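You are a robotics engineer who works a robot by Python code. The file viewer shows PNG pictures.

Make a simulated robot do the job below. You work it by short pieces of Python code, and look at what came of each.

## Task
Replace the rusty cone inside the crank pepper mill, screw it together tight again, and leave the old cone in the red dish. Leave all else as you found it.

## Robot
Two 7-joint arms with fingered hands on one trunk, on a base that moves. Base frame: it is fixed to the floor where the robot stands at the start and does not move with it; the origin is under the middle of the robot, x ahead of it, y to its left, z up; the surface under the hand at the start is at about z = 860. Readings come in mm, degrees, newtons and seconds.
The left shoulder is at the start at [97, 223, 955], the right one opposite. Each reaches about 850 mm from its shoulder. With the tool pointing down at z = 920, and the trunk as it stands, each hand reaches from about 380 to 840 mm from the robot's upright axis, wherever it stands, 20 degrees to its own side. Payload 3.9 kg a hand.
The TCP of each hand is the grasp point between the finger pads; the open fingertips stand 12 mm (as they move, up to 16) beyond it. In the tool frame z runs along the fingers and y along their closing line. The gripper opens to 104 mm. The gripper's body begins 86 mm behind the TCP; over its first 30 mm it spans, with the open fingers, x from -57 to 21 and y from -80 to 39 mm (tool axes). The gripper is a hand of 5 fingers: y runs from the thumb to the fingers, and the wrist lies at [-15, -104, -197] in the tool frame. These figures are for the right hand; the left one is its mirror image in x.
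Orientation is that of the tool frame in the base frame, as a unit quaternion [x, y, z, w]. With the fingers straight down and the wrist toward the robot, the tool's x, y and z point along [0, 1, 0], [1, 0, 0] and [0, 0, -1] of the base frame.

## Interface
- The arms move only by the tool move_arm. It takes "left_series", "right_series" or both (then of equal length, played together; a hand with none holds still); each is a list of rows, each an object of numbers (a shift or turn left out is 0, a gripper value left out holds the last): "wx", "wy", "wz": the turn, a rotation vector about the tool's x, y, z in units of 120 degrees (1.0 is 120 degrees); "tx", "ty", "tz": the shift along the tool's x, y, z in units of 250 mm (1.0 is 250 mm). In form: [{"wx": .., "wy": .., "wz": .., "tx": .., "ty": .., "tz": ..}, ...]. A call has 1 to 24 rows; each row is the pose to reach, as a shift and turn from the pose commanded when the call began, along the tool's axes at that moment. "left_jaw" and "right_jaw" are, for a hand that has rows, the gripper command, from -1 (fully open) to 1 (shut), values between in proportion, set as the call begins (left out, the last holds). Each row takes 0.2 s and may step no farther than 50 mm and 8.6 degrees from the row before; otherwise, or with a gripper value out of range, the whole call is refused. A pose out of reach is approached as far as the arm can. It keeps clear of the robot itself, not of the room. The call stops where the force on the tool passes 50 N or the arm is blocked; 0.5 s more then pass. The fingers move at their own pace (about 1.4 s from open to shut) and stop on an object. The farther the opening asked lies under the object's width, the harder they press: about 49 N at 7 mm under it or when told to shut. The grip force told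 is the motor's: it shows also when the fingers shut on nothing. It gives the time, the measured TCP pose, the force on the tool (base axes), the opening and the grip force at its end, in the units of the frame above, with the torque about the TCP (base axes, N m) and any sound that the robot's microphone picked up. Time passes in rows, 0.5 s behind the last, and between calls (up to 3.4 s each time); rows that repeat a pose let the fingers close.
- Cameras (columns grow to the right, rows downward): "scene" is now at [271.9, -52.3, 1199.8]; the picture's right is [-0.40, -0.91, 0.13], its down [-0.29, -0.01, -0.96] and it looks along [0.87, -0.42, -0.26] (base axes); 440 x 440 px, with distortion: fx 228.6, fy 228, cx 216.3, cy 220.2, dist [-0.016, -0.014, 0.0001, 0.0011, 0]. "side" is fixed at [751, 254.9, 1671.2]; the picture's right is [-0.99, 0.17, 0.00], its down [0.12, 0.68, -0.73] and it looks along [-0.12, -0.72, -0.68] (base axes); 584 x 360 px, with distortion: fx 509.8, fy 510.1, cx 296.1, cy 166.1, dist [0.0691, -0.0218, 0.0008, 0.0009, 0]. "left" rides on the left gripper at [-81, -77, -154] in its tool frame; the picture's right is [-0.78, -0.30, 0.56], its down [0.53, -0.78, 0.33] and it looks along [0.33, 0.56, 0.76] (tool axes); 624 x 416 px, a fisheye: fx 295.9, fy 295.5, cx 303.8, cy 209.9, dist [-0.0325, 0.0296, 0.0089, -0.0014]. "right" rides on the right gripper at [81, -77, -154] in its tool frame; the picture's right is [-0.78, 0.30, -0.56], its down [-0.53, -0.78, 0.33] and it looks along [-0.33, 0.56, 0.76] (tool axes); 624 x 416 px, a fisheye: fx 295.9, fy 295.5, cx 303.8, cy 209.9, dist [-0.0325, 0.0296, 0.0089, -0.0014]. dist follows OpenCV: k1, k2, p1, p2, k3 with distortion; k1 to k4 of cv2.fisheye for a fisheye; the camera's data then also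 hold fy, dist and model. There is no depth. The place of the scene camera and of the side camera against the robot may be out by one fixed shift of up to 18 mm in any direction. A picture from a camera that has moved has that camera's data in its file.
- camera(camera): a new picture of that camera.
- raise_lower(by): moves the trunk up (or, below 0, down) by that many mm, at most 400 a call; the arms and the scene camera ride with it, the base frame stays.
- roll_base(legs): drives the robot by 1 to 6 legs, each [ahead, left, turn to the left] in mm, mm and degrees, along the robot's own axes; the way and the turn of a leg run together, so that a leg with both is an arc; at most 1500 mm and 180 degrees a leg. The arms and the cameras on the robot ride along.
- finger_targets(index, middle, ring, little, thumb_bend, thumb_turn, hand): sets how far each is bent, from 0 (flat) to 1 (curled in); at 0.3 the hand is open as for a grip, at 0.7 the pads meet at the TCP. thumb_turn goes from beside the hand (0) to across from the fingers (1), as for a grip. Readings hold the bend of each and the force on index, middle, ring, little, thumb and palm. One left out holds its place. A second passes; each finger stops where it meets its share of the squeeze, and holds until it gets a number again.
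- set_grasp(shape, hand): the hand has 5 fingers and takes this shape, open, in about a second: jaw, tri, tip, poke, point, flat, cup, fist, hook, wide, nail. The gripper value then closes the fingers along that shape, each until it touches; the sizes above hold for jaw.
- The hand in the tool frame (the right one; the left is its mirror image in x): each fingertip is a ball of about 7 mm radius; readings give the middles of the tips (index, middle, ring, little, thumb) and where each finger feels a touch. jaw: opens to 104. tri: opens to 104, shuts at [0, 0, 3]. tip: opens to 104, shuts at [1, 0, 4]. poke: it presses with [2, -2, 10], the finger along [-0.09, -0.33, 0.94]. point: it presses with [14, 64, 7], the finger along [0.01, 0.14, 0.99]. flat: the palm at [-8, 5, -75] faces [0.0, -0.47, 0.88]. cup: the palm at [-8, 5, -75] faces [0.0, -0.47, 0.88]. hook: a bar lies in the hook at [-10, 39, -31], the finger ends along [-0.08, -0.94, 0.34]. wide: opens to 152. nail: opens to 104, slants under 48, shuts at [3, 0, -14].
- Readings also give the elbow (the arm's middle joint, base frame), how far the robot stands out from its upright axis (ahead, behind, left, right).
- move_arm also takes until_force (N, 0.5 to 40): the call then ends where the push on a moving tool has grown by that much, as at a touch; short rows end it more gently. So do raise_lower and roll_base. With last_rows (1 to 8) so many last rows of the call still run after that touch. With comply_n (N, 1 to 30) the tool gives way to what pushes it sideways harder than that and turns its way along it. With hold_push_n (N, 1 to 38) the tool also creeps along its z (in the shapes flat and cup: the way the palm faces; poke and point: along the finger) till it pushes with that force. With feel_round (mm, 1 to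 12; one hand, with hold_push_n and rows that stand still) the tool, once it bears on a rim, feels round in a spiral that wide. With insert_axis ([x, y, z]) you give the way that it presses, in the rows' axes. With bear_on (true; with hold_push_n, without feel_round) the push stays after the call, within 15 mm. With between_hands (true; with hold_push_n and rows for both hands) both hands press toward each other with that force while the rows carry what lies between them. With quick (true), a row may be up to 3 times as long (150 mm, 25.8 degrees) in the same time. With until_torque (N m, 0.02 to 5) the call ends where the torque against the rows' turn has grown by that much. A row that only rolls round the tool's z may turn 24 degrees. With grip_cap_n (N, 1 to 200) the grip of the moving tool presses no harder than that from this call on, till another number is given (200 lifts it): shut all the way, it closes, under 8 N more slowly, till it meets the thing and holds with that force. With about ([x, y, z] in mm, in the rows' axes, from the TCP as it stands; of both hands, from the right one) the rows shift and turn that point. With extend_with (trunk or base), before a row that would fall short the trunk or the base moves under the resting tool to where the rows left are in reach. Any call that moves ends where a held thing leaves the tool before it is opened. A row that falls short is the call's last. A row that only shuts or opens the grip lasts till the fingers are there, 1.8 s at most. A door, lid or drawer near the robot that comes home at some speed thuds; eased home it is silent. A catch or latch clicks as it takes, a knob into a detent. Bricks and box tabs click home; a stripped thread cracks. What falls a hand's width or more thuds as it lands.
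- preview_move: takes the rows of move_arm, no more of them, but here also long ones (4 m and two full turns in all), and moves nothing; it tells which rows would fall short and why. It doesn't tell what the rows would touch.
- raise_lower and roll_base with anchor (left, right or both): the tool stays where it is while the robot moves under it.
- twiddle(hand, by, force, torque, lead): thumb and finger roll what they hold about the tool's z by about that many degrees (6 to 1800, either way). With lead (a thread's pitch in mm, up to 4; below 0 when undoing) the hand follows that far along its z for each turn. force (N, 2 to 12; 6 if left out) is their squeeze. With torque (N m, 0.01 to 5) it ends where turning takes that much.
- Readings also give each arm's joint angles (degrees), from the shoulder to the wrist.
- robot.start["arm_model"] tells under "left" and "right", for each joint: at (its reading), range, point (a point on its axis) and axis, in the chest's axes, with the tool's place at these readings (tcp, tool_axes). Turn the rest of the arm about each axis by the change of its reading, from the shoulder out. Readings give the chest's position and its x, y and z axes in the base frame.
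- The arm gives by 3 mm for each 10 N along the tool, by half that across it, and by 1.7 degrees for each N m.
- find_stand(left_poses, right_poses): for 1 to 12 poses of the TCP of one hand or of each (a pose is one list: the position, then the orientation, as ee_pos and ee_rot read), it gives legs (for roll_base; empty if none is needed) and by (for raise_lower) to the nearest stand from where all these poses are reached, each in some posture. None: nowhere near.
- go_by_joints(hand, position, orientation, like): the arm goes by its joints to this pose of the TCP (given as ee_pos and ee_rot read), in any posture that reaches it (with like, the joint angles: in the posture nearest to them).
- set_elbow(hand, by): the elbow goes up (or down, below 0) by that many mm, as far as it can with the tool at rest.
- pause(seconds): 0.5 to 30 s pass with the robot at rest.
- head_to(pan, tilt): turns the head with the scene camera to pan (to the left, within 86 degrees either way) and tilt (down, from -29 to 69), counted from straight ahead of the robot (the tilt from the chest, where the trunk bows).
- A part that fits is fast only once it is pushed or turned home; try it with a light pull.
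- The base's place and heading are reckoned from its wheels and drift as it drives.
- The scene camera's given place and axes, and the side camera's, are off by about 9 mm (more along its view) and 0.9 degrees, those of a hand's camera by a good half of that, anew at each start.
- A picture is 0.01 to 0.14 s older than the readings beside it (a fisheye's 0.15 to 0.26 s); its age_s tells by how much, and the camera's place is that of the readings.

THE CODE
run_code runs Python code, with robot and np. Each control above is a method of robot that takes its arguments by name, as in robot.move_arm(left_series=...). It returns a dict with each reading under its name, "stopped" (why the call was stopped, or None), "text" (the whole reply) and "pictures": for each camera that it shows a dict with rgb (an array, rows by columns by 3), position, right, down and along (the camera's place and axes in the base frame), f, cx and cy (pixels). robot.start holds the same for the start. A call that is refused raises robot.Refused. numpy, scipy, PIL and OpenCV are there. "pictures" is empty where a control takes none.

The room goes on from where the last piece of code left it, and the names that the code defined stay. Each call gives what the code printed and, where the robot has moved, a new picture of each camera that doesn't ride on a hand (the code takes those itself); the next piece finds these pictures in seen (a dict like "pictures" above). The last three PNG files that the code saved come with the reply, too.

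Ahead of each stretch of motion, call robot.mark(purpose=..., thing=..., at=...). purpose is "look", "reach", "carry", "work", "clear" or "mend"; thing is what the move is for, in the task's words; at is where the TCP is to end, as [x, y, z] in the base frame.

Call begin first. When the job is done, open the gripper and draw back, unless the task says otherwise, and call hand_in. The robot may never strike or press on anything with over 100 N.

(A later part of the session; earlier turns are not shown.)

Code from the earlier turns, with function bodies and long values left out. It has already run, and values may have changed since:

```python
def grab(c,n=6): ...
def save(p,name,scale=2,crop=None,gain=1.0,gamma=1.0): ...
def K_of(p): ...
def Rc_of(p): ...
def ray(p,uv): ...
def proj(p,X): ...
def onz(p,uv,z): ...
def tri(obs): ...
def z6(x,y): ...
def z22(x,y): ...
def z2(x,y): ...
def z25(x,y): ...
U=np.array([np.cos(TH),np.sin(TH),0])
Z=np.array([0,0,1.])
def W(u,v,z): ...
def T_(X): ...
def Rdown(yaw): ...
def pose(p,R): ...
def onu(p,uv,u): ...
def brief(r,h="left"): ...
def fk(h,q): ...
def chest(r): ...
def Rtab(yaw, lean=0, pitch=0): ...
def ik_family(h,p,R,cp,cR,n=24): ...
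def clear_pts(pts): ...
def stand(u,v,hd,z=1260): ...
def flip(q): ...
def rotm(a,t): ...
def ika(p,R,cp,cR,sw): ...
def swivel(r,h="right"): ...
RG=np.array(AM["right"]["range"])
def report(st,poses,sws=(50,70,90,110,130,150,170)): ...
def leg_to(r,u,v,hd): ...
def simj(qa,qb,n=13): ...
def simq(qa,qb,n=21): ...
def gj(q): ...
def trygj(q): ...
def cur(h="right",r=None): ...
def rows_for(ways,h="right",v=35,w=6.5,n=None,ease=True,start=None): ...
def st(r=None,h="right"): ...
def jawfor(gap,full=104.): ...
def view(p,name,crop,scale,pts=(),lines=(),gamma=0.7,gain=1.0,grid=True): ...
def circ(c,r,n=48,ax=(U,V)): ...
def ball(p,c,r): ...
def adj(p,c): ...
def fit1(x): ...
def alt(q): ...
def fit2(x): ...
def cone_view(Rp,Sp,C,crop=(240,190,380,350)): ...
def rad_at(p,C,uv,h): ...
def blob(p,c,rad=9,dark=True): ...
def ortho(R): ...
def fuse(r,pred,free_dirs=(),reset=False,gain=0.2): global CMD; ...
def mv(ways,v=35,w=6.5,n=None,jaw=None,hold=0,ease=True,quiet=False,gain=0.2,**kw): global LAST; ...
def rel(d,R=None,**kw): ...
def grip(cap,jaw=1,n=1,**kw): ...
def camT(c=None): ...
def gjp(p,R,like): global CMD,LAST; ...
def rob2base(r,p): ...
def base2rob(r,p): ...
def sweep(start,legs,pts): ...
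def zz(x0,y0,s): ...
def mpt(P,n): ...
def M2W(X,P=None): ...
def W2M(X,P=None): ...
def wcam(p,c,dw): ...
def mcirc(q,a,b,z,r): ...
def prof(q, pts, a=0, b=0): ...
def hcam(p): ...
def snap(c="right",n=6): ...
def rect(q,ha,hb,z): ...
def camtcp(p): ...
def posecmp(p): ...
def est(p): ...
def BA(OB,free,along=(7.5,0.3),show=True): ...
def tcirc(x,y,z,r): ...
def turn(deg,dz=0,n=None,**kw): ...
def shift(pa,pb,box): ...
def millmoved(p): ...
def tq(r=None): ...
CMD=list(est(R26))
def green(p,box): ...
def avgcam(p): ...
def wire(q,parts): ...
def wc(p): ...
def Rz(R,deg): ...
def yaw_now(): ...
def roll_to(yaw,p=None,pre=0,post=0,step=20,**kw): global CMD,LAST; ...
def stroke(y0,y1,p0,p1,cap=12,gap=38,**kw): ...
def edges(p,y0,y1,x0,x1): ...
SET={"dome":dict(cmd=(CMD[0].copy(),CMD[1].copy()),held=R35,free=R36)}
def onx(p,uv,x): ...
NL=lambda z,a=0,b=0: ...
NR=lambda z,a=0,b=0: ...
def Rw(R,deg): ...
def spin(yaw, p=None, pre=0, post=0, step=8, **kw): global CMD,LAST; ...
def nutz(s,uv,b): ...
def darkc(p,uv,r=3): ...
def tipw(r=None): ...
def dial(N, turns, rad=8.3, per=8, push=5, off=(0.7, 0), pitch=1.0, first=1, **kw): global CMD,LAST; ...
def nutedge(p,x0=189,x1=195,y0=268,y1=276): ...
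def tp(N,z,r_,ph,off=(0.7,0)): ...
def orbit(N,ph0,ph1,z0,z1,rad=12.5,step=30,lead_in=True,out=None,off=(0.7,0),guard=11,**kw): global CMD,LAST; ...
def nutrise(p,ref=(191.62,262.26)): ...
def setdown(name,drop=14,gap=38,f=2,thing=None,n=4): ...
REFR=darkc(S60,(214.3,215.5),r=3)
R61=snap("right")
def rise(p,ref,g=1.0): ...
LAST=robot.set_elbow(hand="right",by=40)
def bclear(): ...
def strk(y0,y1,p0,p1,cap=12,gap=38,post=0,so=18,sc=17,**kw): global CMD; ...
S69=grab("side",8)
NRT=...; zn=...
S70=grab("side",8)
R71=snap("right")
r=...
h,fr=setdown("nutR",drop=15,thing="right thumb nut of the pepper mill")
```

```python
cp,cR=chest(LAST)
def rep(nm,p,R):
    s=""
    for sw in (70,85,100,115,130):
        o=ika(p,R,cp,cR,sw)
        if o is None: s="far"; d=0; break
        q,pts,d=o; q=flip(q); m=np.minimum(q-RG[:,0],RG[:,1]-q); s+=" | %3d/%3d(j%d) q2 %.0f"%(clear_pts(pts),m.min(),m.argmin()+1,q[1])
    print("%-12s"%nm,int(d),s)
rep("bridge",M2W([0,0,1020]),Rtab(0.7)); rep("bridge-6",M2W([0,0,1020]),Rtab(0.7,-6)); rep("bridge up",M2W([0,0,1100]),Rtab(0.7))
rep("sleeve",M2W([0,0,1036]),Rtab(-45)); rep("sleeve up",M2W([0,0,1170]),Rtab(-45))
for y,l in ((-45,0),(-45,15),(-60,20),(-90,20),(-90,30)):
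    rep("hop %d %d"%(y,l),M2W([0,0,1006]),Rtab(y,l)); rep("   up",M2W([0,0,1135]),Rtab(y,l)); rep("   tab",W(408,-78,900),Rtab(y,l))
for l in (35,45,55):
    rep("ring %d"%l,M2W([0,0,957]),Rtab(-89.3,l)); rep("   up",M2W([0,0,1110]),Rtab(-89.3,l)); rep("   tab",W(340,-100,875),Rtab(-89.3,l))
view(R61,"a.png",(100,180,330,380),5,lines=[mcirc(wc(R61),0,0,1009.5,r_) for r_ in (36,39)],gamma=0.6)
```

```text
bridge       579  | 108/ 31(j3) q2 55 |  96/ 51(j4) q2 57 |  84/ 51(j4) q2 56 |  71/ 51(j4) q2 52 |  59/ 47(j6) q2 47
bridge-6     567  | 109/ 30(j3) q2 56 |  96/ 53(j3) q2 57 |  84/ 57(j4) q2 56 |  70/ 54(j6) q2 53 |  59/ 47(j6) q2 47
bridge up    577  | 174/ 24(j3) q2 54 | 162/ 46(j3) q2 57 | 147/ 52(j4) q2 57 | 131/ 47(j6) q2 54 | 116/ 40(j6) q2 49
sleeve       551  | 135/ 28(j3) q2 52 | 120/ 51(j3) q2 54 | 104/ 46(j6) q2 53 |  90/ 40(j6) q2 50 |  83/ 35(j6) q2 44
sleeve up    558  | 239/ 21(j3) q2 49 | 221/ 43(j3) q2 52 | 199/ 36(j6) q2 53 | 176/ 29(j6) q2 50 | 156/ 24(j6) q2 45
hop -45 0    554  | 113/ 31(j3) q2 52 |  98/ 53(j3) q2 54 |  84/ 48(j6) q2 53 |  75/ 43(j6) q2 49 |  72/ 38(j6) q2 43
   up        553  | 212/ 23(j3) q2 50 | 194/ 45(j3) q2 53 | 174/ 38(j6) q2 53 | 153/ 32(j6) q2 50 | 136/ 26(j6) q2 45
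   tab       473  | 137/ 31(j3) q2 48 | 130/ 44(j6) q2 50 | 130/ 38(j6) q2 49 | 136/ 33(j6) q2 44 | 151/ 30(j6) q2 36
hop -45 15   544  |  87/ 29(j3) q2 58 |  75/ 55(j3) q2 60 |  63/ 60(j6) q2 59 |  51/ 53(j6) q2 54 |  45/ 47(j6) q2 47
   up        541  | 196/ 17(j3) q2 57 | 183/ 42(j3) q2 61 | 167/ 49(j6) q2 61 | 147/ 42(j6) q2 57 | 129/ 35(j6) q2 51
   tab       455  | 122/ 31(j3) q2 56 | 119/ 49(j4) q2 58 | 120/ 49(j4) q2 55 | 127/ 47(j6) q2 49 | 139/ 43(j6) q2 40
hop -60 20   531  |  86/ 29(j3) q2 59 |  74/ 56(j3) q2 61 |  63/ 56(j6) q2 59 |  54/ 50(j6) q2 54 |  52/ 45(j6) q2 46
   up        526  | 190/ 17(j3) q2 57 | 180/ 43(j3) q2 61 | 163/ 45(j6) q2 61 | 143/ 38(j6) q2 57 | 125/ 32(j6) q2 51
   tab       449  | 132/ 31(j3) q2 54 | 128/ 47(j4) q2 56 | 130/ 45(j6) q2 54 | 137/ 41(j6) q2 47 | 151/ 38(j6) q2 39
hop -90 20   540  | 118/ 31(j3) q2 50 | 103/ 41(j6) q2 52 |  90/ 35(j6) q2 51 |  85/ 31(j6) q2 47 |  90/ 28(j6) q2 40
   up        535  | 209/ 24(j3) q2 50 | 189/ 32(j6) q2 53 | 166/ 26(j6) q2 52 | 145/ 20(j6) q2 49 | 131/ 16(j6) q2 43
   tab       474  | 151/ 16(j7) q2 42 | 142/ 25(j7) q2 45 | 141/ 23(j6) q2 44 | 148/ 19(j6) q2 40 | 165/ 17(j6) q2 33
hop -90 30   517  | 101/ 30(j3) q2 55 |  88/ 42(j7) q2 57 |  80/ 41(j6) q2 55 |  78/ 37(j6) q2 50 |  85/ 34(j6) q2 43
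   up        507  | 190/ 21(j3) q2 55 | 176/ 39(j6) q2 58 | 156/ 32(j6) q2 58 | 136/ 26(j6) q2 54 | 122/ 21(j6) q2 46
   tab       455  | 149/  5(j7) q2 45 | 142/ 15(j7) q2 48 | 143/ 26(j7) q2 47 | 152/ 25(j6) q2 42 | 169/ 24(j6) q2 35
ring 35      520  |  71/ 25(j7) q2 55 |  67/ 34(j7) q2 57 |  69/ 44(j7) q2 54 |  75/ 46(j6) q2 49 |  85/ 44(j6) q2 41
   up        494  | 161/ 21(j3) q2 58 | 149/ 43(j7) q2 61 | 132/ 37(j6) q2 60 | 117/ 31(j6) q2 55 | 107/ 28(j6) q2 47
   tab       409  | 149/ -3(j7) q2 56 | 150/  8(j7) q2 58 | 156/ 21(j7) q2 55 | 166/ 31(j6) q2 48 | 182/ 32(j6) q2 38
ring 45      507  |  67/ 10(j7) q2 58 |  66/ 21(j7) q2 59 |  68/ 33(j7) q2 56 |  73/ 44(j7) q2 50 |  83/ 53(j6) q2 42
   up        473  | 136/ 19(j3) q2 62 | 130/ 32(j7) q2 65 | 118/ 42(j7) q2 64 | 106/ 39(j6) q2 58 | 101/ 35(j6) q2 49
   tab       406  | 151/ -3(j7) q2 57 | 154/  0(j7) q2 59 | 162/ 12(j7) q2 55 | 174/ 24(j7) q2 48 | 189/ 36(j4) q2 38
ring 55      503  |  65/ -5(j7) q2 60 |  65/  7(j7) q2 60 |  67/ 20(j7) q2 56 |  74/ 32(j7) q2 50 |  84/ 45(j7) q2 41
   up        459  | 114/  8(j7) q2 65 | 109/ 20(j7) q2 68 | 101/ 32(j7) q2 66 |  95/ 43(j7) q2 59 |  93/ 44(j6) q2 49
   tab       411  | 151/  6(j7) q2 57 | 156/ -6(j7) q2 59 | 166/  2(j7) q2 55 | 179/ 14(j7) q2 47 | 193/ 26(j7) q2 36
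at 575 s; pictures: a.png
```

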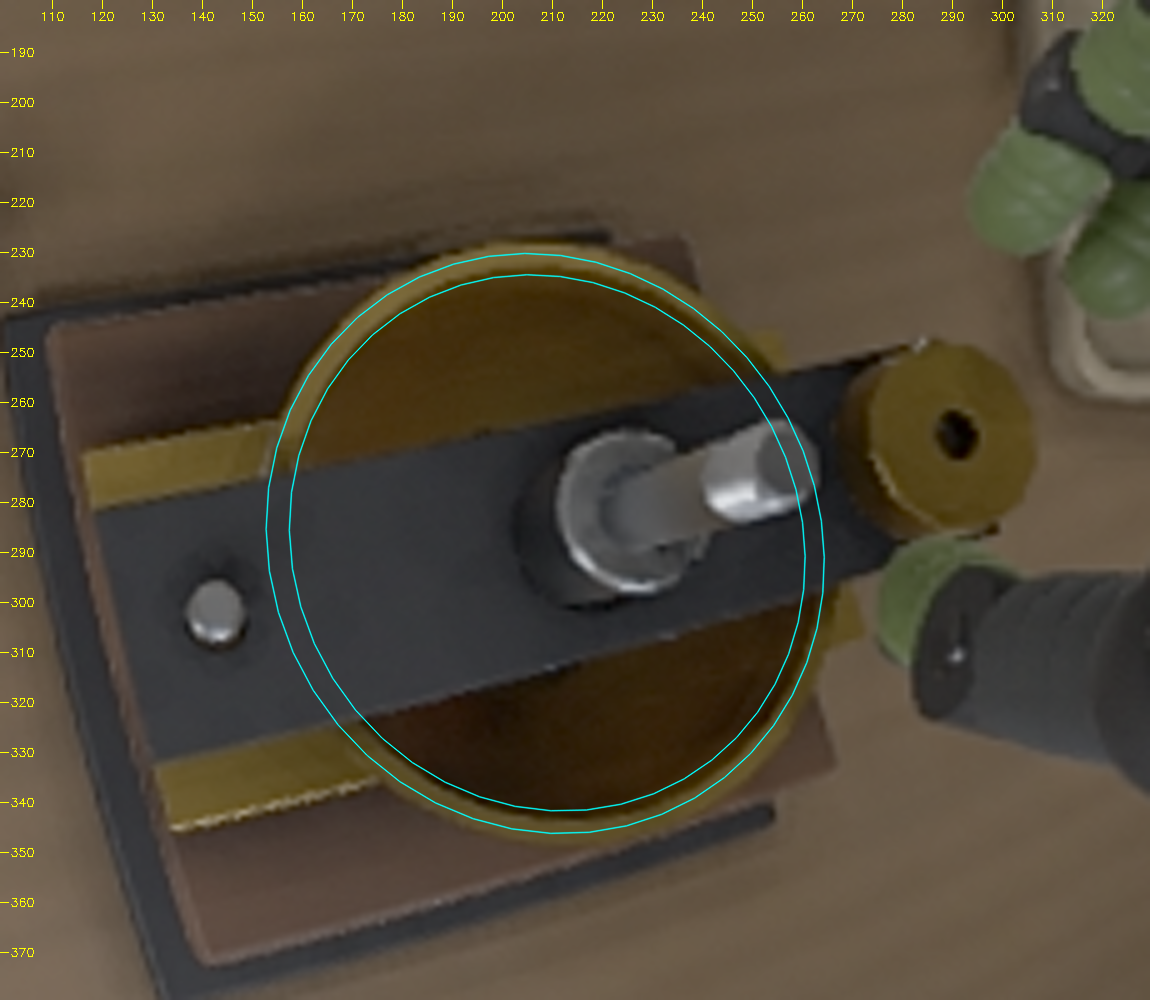

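```python
robot.mark(purpose="reach",thing="bridge of the pepper mill",at=M2W([0,0,1020.5]).tolist())
r=mv([(W(470,-100,925),None),(W(467,-110,1040),Rtab(0,-3)),(W(463,-175,1108),Rtab(0.5,-1)),(M2W([0,0,1112]),Rtab(0.7)),(M2W([0,-0.5,1085]),None)],v=42,gain=0.3,jaw=jawfor(38))
if swivel(r)>110: LAST=robot.set_elbow(hand="right",by=30); st()
r=mv([(M2W([0,-0.5,1038]),None)],v=25,gain=0.3,hold=1)
R72=snap("right"); q=wc(R72); print(W2M(est(R72)[0]))
view(R72,"a.png",(170,170,410,370),5,lines=wire(q,["bridge"])+[mcirc(q,0,0,1041,9),mcirc(q,0,0,1080,3.5),mcirc(q,0,47.8,1030,3),mcirc(q,0,0,1012.5,36.5)],gamma=0.6)
```

```text
t 577.5 stop: None | tcp [ 458.3 -240.4 1081. ] F [-0.1  0.6  0.3] M [-0.01, 0.0, 0.0] gap 36.9 grip 0.0 ff [0.1, 0.0, 0.1, 0.0, 0.1, 0.1]
   q [63.8, 50.4, -33.0, 57.4, 64.5, -72.3, -14.8] sw 129 board 104 elbow [  69.8 -172.5 1193.1] chestz 1271.2
   >> right joints allow a turn about the tool's z of: [110.0, -30.0]
t 578.6 stop: None | tcp [ 457.8 -241.3 1082.5] F [-0.4 -0.4  0.7] M [-0.01, 0.01, -0.02] gap 36.9 grip 0.0 ff [0.0, 0.0, 0.0, 0.0, 0.0, 0.0]
   q [72.5, 55.7, -54.1, 57.2, 77.4, -64.8, -12.0] sw 113 board 121 elbow [  61.3 -185.4 1221.2] chestz 1271.0
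t 580.0 stop: None | tcp [ 460.7 -236.9 1035.2] F [-0.2  0.   0.1] M [0.0, 0.02, -0.02] gap 36.9 grip 0.1 ff [0.0, 0.0, 0.0, 0.0, 0.0, 0.0]
   q [67.2, 54.8, -53.6, 56.7, 77.4, -59.7, -12.7] sw 111 board 86 elbow [  59.2 -183.4 1202.3] chestz 1270.4
   >> right joints allow a turn about the tool's z of: [110.0, -30.0]
[  -0.7    1.1 1035.2]
at 580 s; pictures: scene, side, a.png
```

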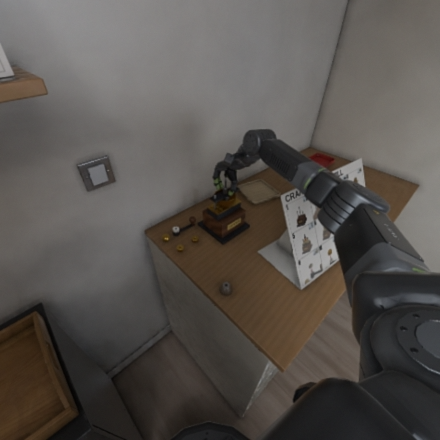

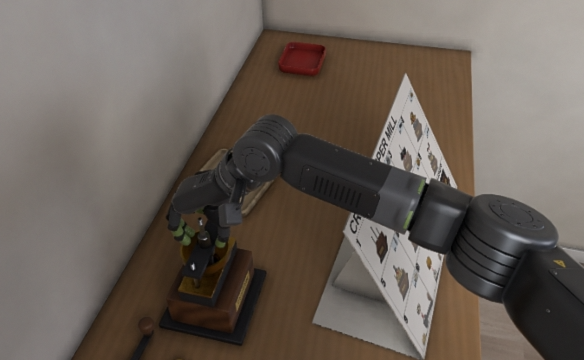

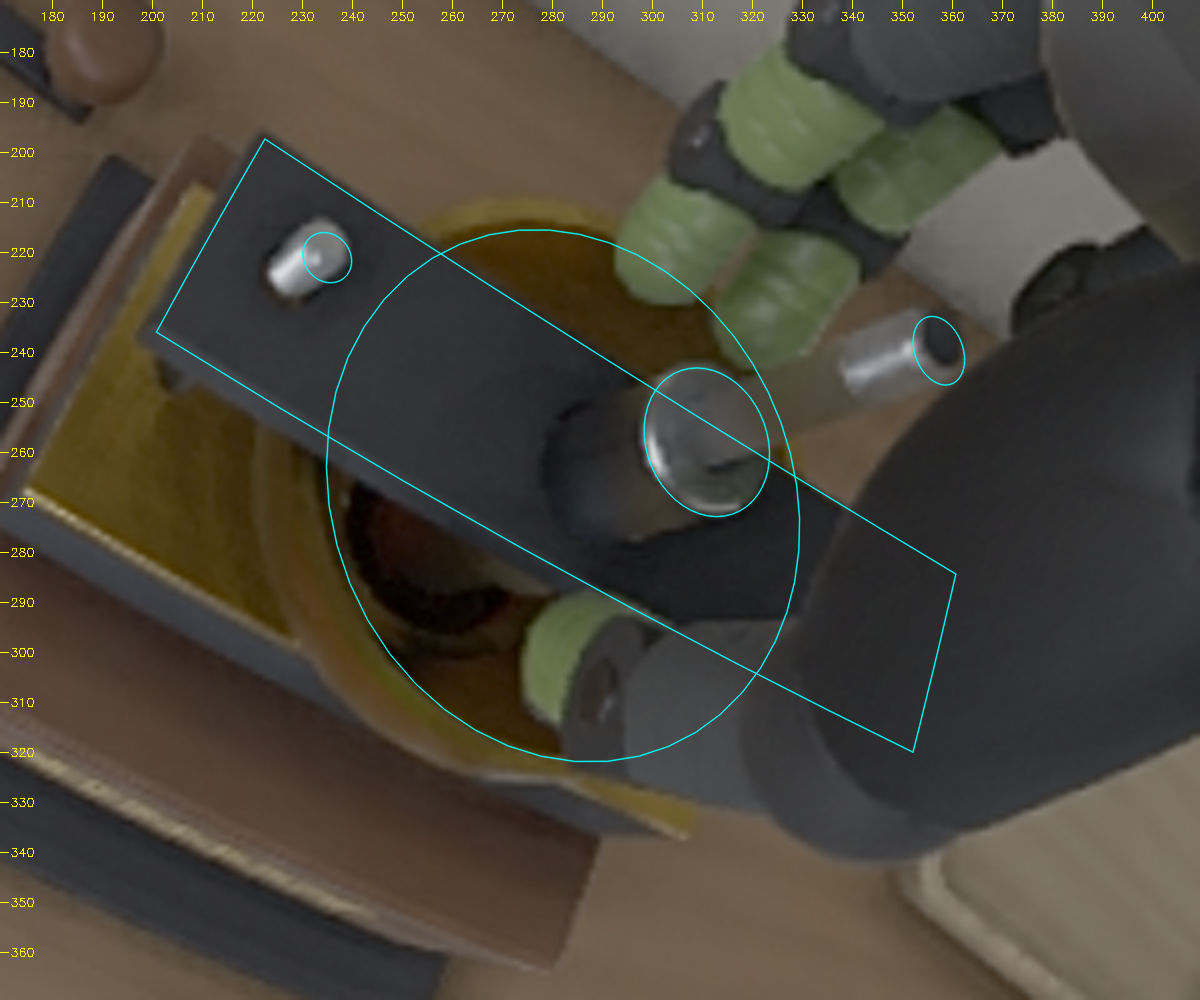

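```python
r=rel([0,0,-15.5]+(M2W([0.7,-1,0])-M2W([0,0,0])),n=3,hold=1,ease=False,until_force=3); print(W2M(cur()[0]),W2M(CMD[0]))
assert r["stopped"] is None
r=grip(20,n=1)
R73=snap("right"); q=wc(R73); print(W2M(est(R73)[0]))
view(R73,"a.png",(190,170,430,370),5,lines=wire(q,["bridge"])+[mcirc(q,0,0,1041,9),mcirc(q,0,0,1080,3.5),mcirc(q,0,47.8,1030,3)],gamma=0.6)
```

```text
t 581.0 stop: None | tcp [ 462.2 -239.5 1019.8] F [0.3 0.2 0. ] M [0.01, 0.03, 0.02] gap 36.9 grip 0.0 ff [0.0, 0.0, 0.0, 0.0, 0.0, 0.0]
   q [65.8, 54.1, -53.4, 55.1, 77.7, -58.1, -14.0] sw 111 board 75 elbow [  61.1 -180.1 1198.1] chestz 1270.4
   >> right joints allow a turn about the tool's z of: [110.0, -30.0]
[   0.5   -1.3 1019.8] [   0.4   -1.  1021.7]
t 582.3 stop: None | tcp [ 462.  -239.3 1019.7] F [0.1 0.3 0.6] M [-0.01, -0.05, 0.0] gap 23.5 grip 20.4 ff [9.6, 9.4, 0.0, 0.0, 19.8, 0.0]
   q [65.7, 54.2, -53.4, 55.3, 77.7, -58.0, -13.9] sw 111 board 75 elbow [  58.4 -182.3 1194.1] chestz 1270.4
   >> right_touch: [[7.6, 14.9, 4.4], [-9.2, 15.1, 4.1], -, -, [0.1, -15.0, 3.4]]
   >> right joints allow a turn about the tool's z of: [110.0, -30.0]
   tips [8.0, 20.4, 4.1] [-0.2, -19.8, 3.2]
[   0.4   -1.2 1019.5]
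at 582 s; pictures: scene, side, a.png
```

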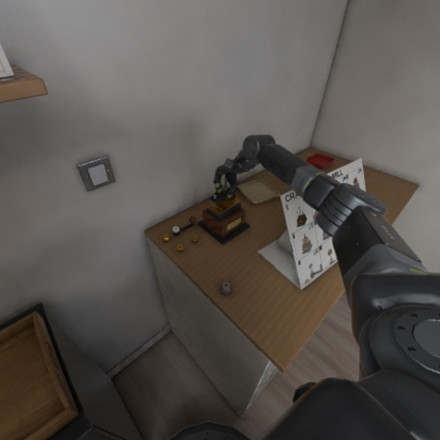

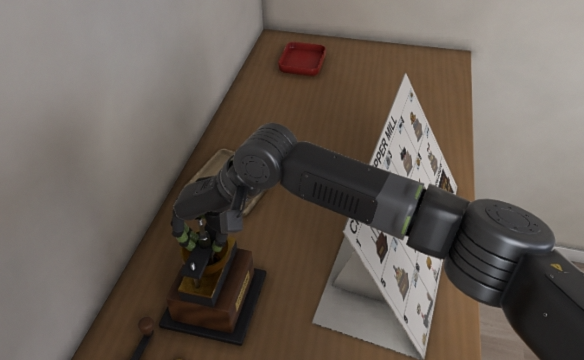

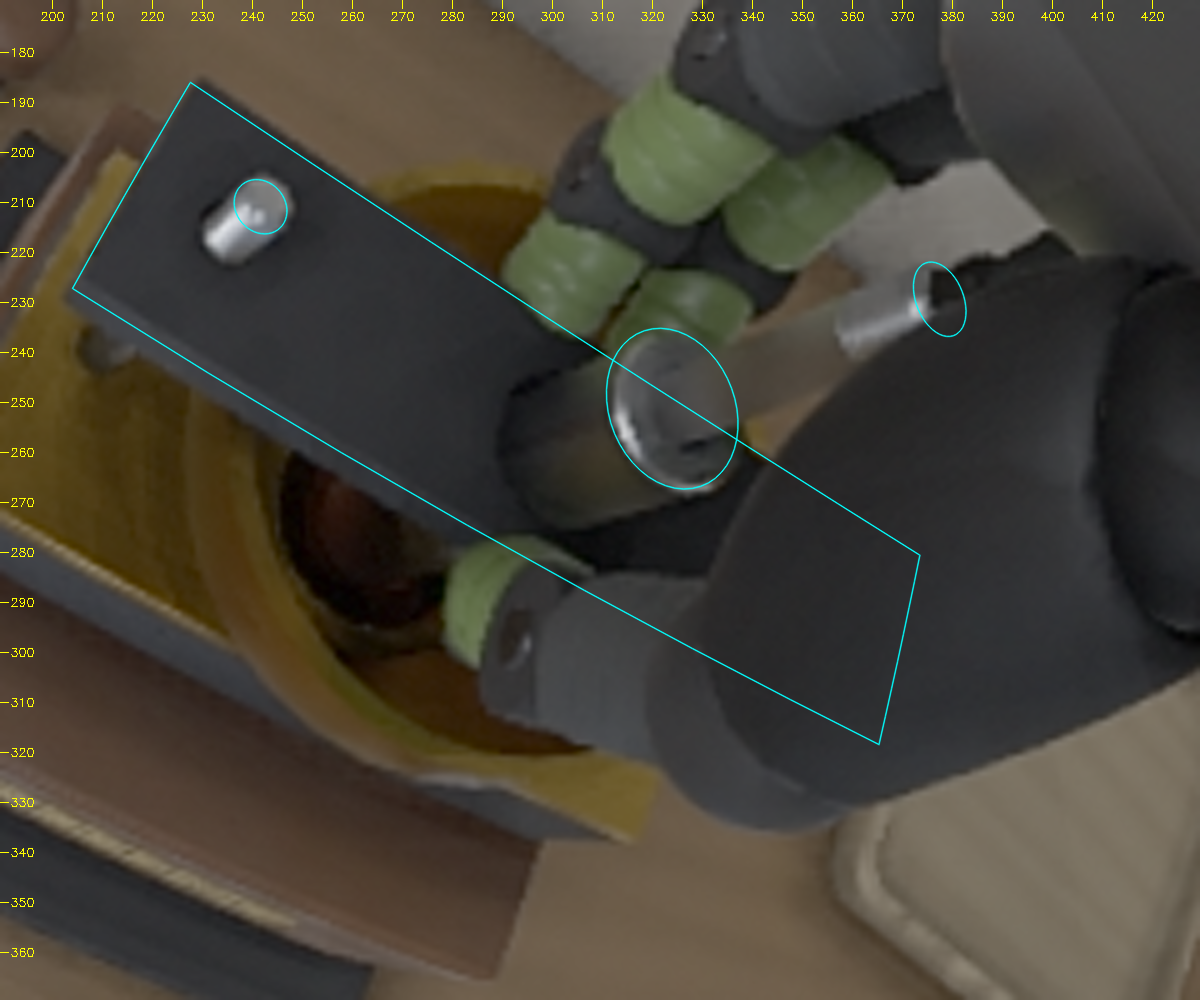

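```python
HOME={"bridge":dict(snap=R73,est=est(R73))}
robot.mark(purpose="carry",thing="bridge of the pepper mill",at=W(470,-68,883).tolist())
r=rel([0,0,22],n=5,ease=False,until_force=6)
R74=snap("right"); q=wc(R74); print(W2M(est(R74)[0]))
view(R74,"a.png",(170,170,410,370),5,lines=[mcirc(q,0,0,1041,9),mcirc(q,0,0,1080,3.5),mcirc(q,0,47.8,1030,3)],gamma=0.6)
S=grab("side",4); view(S,"s.png",(160,190,260,300),8,gamma=0.7)
```

```text
t 583.8 stop: None | tcp [ 462.  -238.7 1042.9] F [-0.4 -0.8 -2.1] M [-0.02, 0.0, -0.01] gap 21.6 grip 20.1 ff [9.9, 9.8, 0.1, 0.0, 19.5, 0.0]
   q [67.9, 54.5, -53.0, 56.3, 76.9, -60.7, -12.9] sw 112 board 91 elbow [  59.1 -182.8 1206.3] chestz 1270.4
   >> right_touch: [[8.3, 15.7, 4.4], [-8.9, 14.8, 4.1], -, -, [-0.3, -14.2, 2.6]]
   >> right joints allow a turn about the tool's z of: [110.0, -30.0]
[   0.4    0.  1042.5]
at 584 s; pictures: scene, side, a.png, s.png
```

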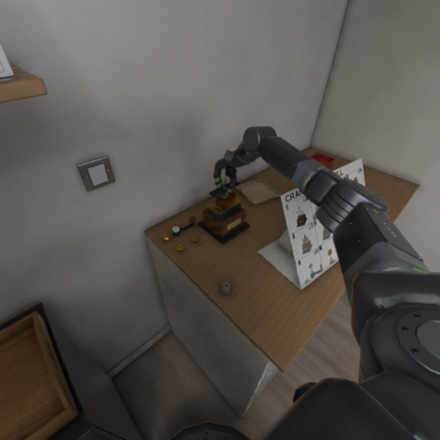

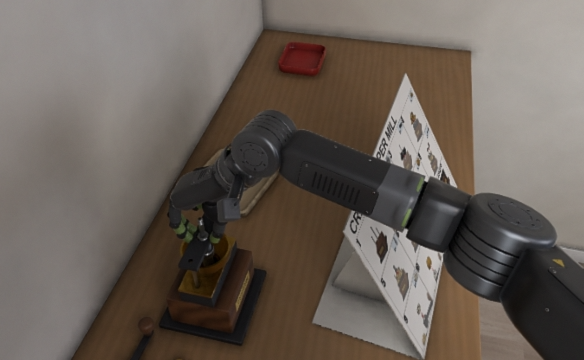

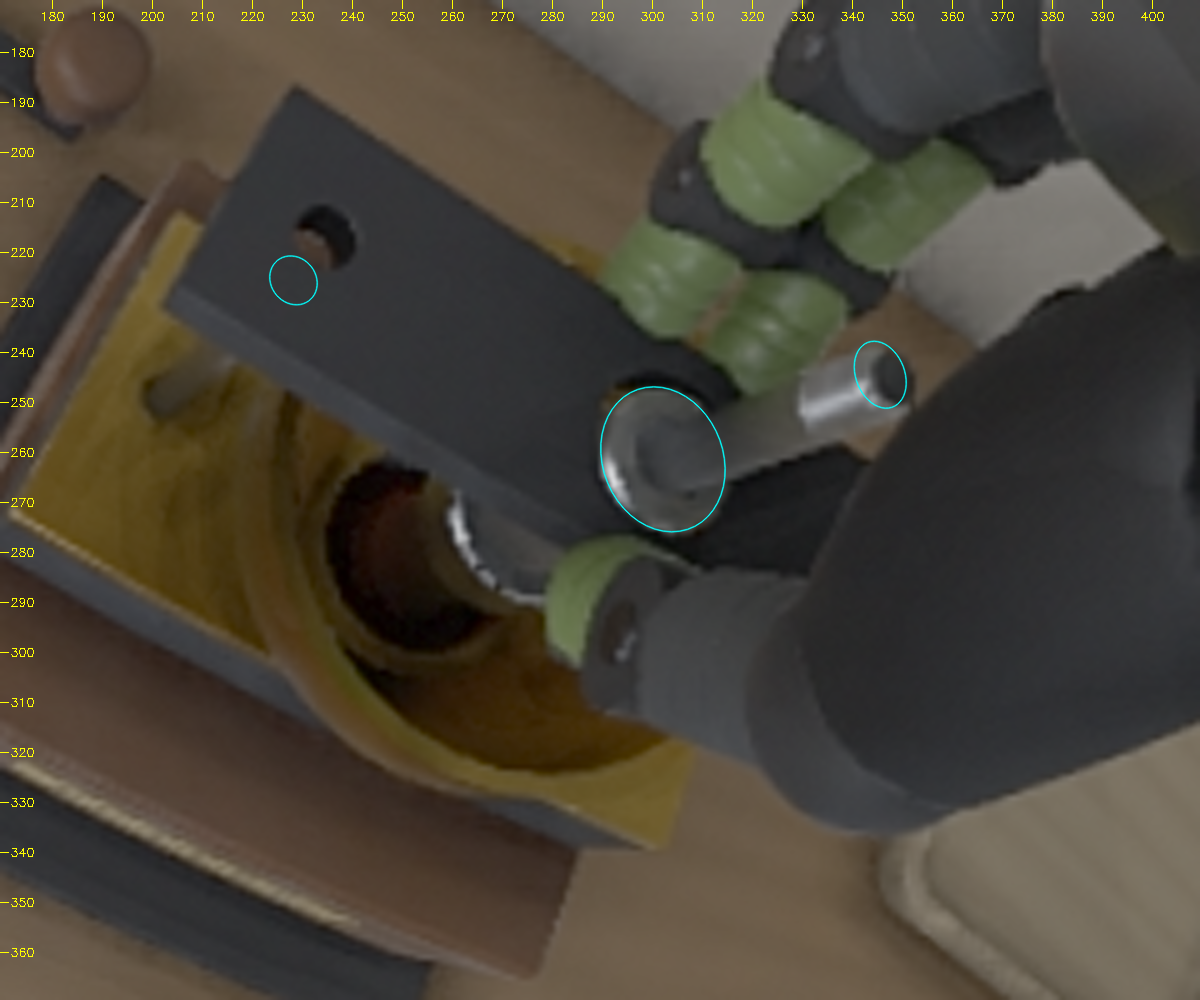

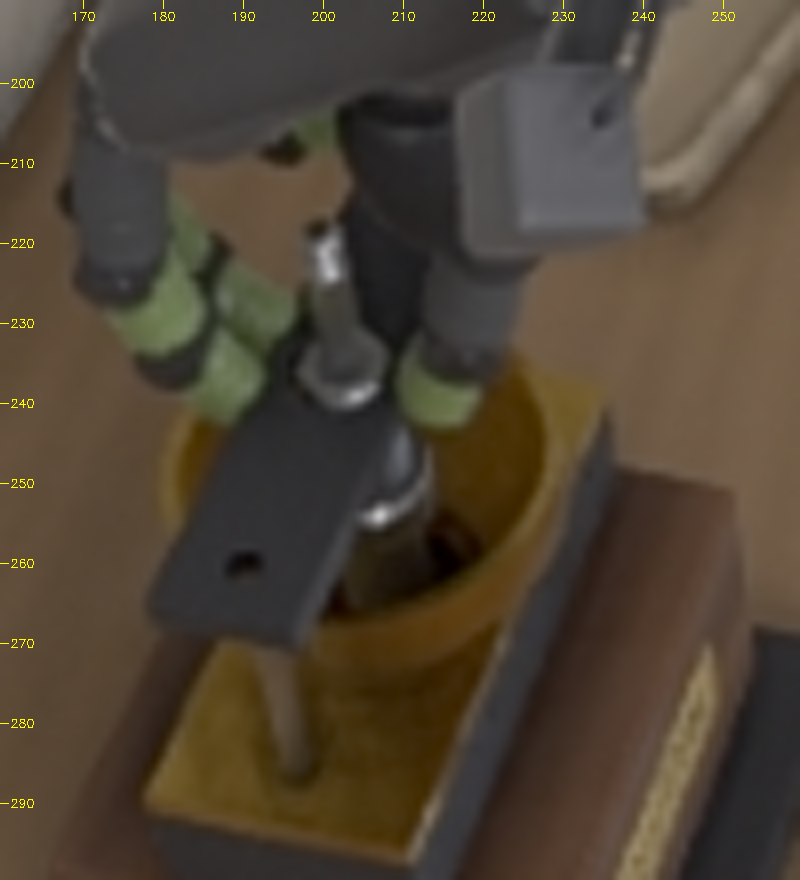

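```python
q=wc(SET["nutR"]["free"]); NA=T_(onz(q,(209.5,197.3),874.8)); NB=T_(onz(q,(305.6,259.6),874.8)); print(NA,NB)
mid=(NA+NB)/2; yawB=np.degrees(np.arctan2(NB[0]-NA[0],NA[1]-NB[1])); print(mid,yawB)
r=rel([0,0,12],n=3,ease=False,until_force=6,quiet=True); assert r["stopped"] is None
r=mv([(M2W([0.4,-0.3,1100]),None),(M2W([0.4,10,1112]),None),(W(464,-130,1108),None),(W(mid[0],mid[1]-2,1040),Rtab(yawB)),(W(mid[0],mid[1],960),None),(W(mid[0],mid[1],896),None)],v=32,gain=0.3,hold=1)
R75=snap("right"); q=wc(R75); print(T_(est(R75)[0]))
view(R75,"a.png",(170,130,430,370),5,lines=[proj(q,circ(W(n_[0],n_[1],874.8),12.7)) for n_ in (NA,NB)] if False else [],gamma=0.6)
```

```text
[470.2 -33.6 874.8] [ 472.5 -101.9  874.8]
[471.4 -67.8 874.8] 1.9662728505306784
t 588.5 stop: None | tcp [473.5 -68.2 895.4] F [ 0.3  0.6 -2.2] M [0.0, 0.03, -0.01] gap 21.7 grip 20.1 ff [9.9, 9.6, 0.0, 0.1, 19.7, 0.0]
   q [54.8, 46.0, -63.7, 72.0, 56.6, -46.0, 18.3] sw 103 board 101 elbow [  74.8 -148.9 1141.6] chestz 1271.0
   >> right_touch: [[8.3, 14.5, 3.7], [-9.3, 14.1, 4.3], -, -, [-1.2, -14.6, 3.4]]
   >> right joints allow a turn about the tool's z of: [110.0, -60.0]
[473.5 -67.5 895.4]
at 589 s; pictures: scene, side, a.png
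```

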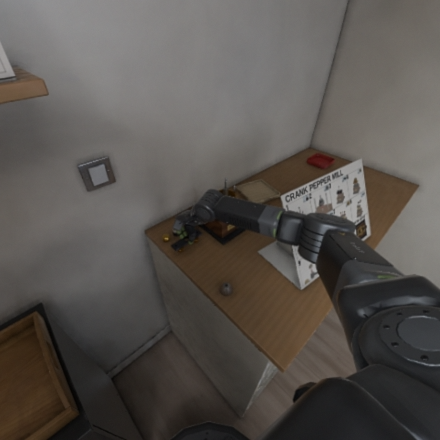

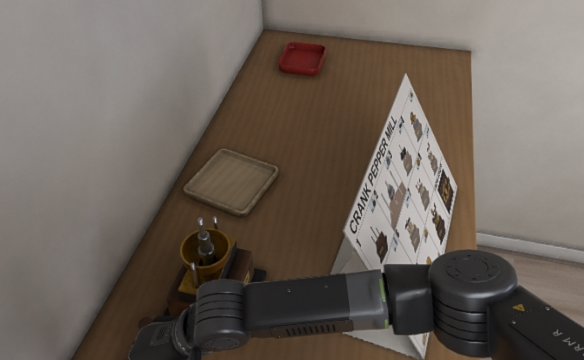

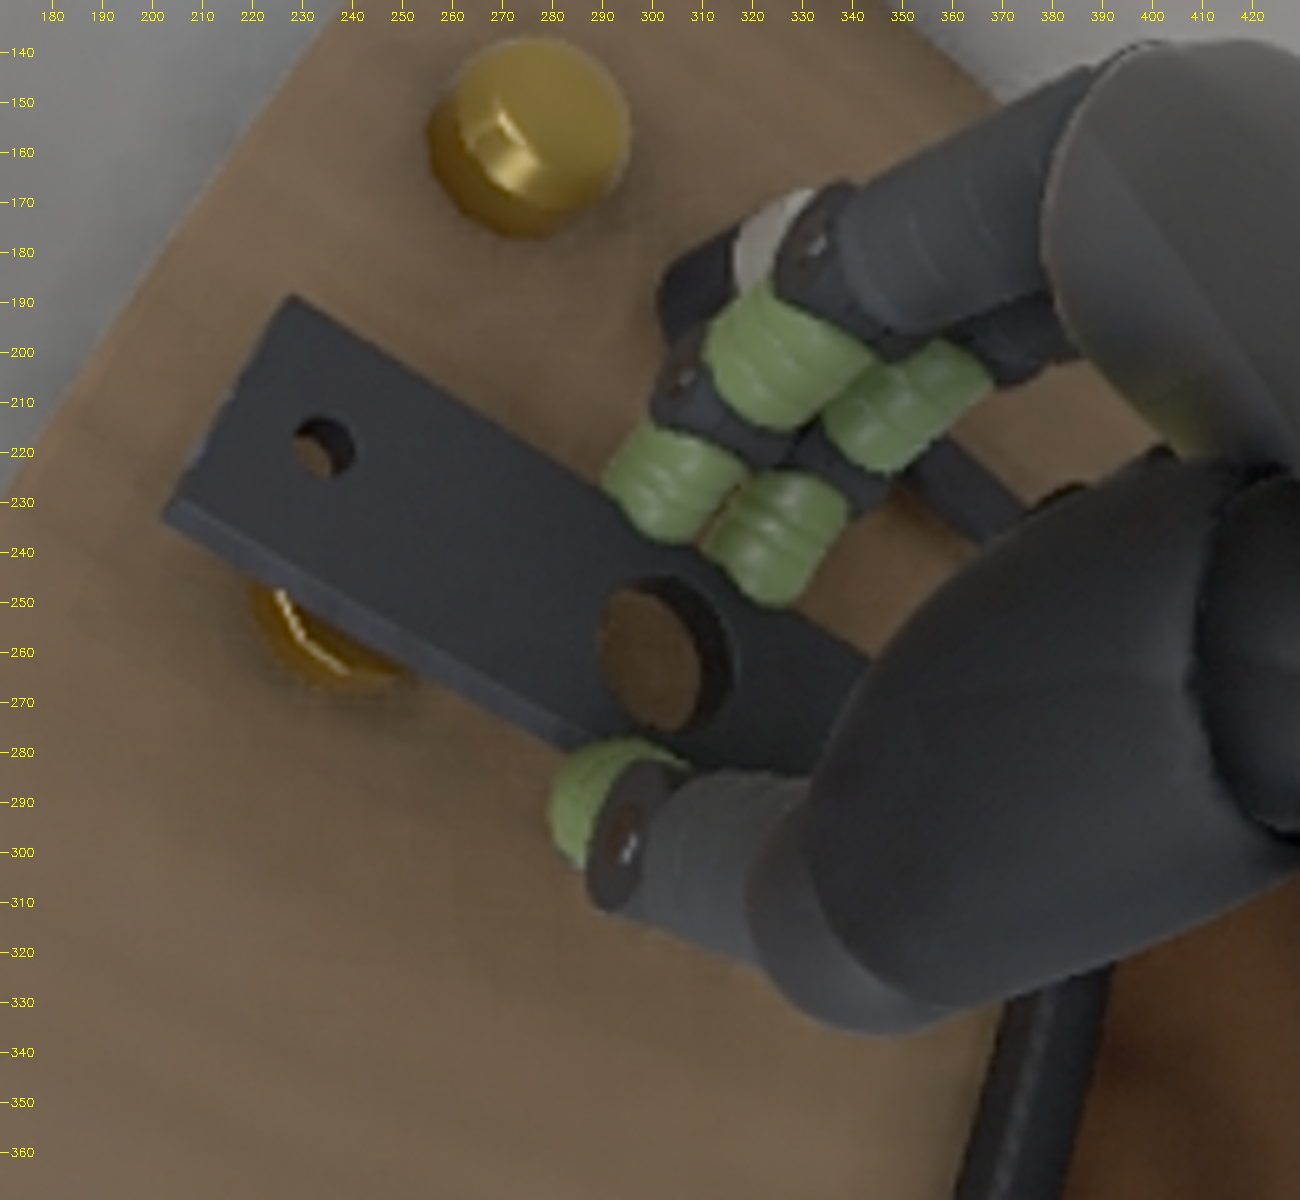

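```python
r=rel(-1.3*U-Z*5,n=1,ease=False,quiet=True)
h,fr=setdown("bridge",drop=14,f=3,gap=40,thing="bridge of the pepper mill")
view(fr or h,"a.png",(170,130,430,370),5,gamma=0.6)
S76=grab("side",8); view(S76,"s.png",(165,200,255,290),10,gamma=0.7)
C76=grab("scene",6); view(C76,"c.png",(195,165,255,225),14,gamma=0.7)
```

```text
t 590.4 stop: stopped in row 4 (right hand): the force on the tool changed by as much as was asked; the commanded pose now lies on the row's line, as far along as the tool got | tcp [473.3 -68.9 884.6] F [ 0.4  0.7 -1.2] M [-0.01, 0.0, -0.02] gap 22.2 grip 19.8 ff [10.3, 9.8, 0.0, 0.0, 20.3, 0.0]
   q [53.9, 45.4, -63.6, 70.9, 56.3, -44.8, 17.9] sw 103 board 101 elbow [  73.5 -148.8 1135. ] chestz 1271.0
   >> right_touch: [[7.9, 15.2, 3.9], [-8.4, 14.8, 3.6], -, -, [-0.3, -15.0, 3.8]]
   >> right joints allow a turn about the tool's z of: [110.0, -60.0]
   >> stopped in row 4 (right hand): the force on the tool changed by as much as was asked; the commanded pose now lies on the row's line, as far along as the tool got
t 592.0 stop: None | tcp [473.5 -69.  884. ] F [-1.1  0.5  0.3] M [0.03, 0.01, -0.06] gap 39.0 grip 0.0 ff [0.0, 0.0, 0.0, 0.0, 0.0, 0.0]
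   q [53.8, 45.5, -63.6, 70.9, 56.3, -44.8, 17.9] sw 103 board 101 elbow [  73.5 -148.8 1135. ] chestz 1271.1
   >> right joints allow a turn about the tool's z of: [110.0, -60.0]
   tips [8.4, 26.2, 4.3] [0.3, -29.0, 3.0]
at 592 s; pictures: scene, side, a.png, s.png, c.png
```

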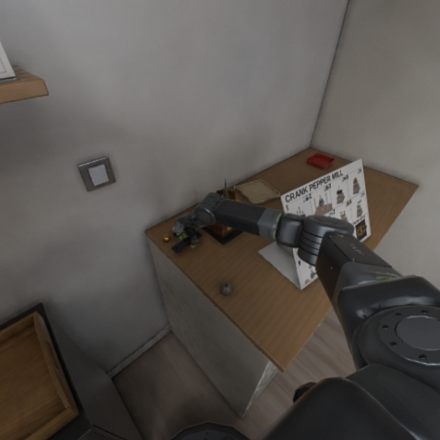

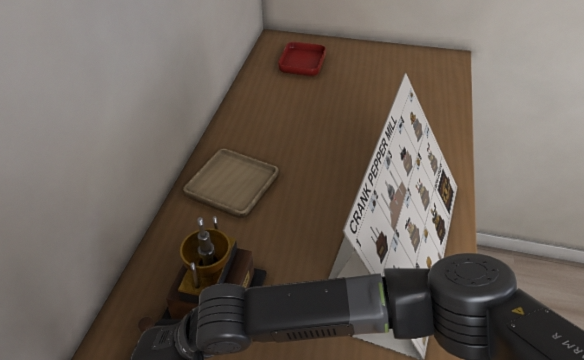

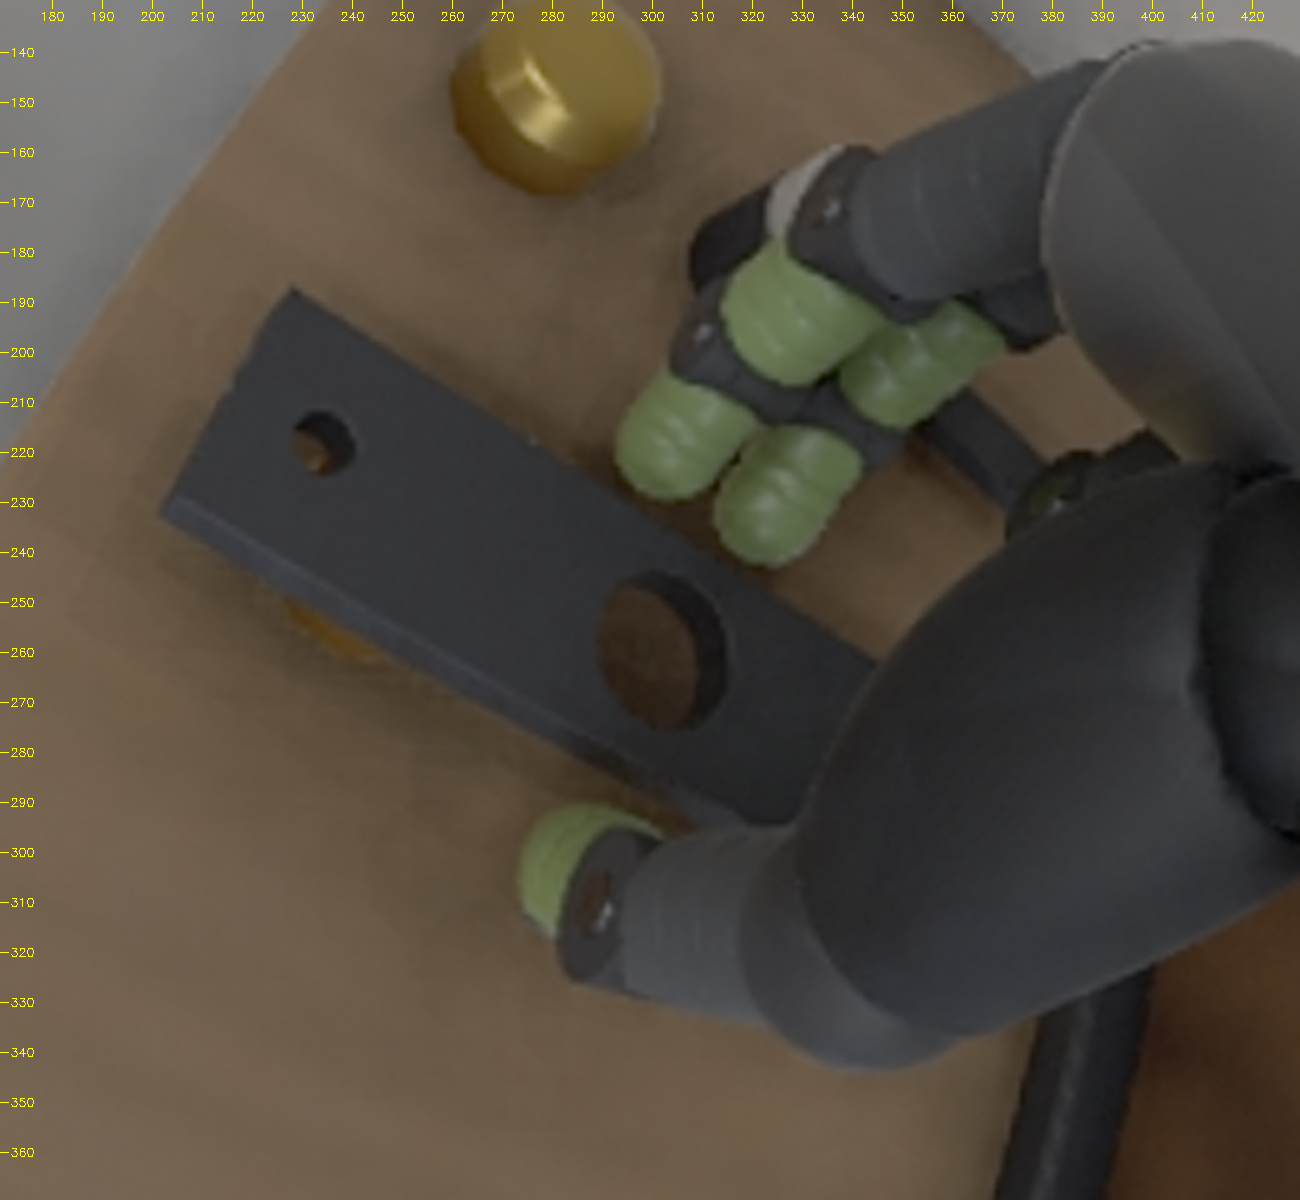

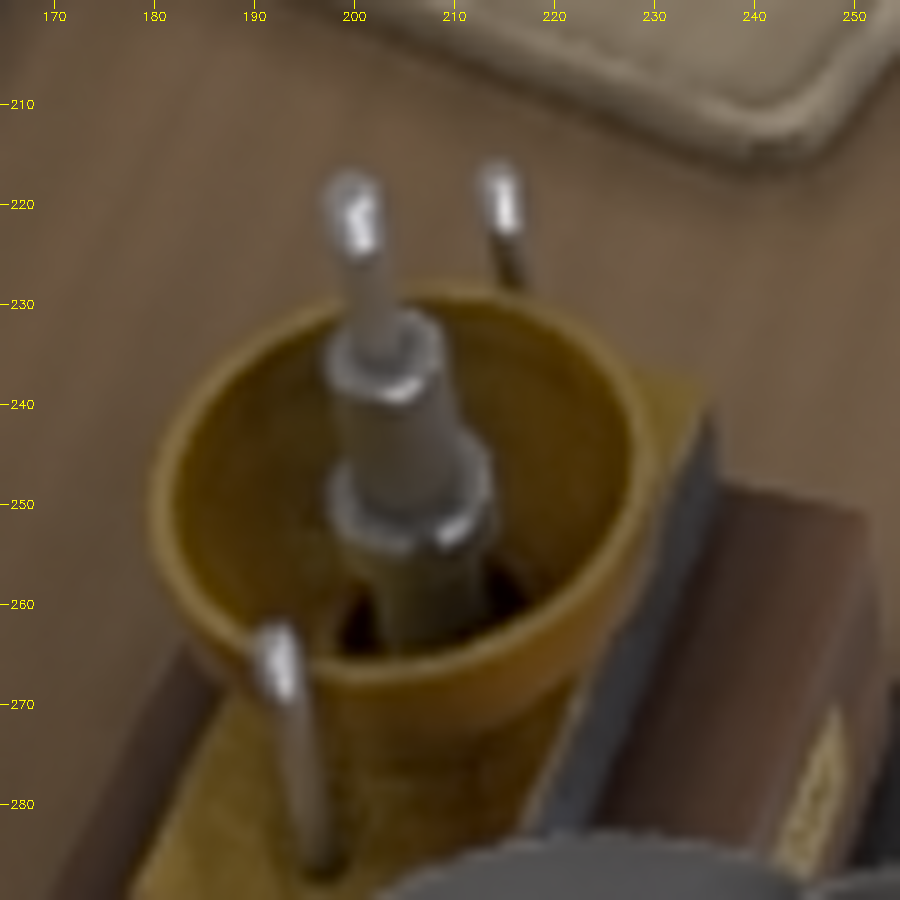

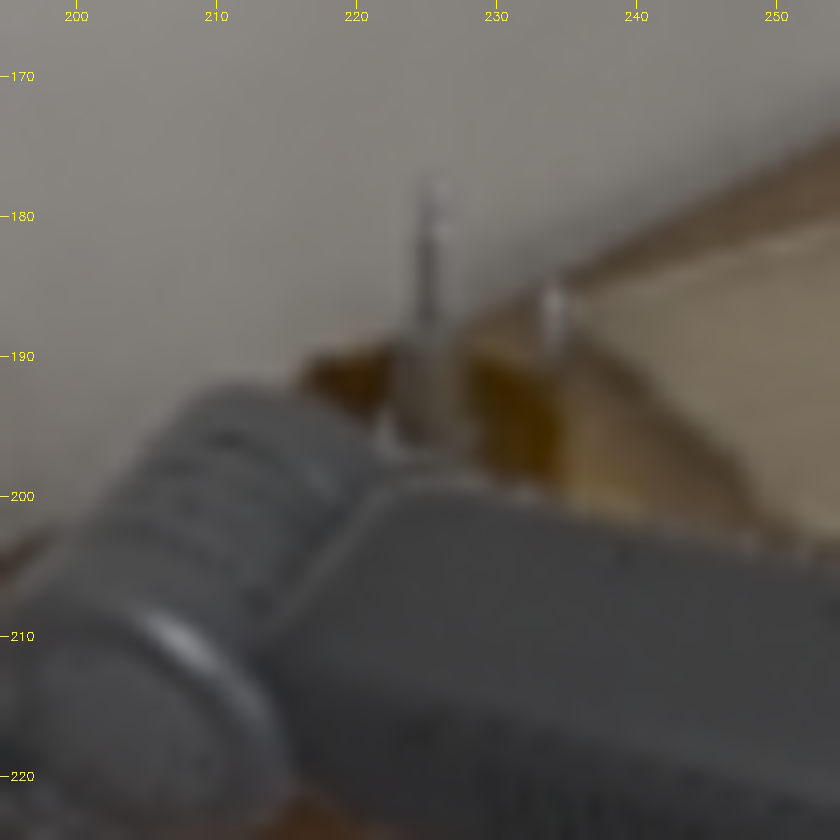

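```python
robot.mark(purpose="reach",thing="sleeve of the pepper mill",at=M2W([0,0,1036]).tolist())
r=mv([(W(473,-68,925),None),(W(468,-95,1040),Rtab(-6)),(W(463,-175,1108),Rtab(-15)),(M2W([0,0,1110]),Rtab(-20)),(M2W([0,-0.5,1075]),None),(M2W([0,-0.5,1052]),None)],v=40,gain=0.3,jaw=jawfor(34),hold=1)
R77=snap("right"); q=wc(R77); print(W2M(est(R77)[0]))
view(R77,"a.png",(170,180,390,360),5,lines=[mcirc(q,0,0,1041,9),mcirc(q,0,0,1080,3.5),mcirc(q,0,47.8,1031,3),mcirc(q,0,0,1012.5,37.5),mcirc(q,0,0,1010,13)],gamma=0.6)
```

```text
t 595.5 stop: None | tcp [ 459.7 -239.2 1052.8] F [ 0.   0.4 -0.6] M [0.01, 0.01, 0.0] gap 34.1 grip 0.0 ff [0.1, 0.0, 0.1, 0.1, 0.0, 0.0]
   q [69.2, 56.3, -57.4, 65.2, 61.5, -63.0, 19.7] sw 109 board 101 elbow [  52.8 -185.2 1212.9] chestz 1270.5
   >> right joints allow a turn about the tool's z of: [90.0, -50.0]
[  -2.3   -0.6 1052.9]
at 595 s; pictures: scene, side, a.png
```

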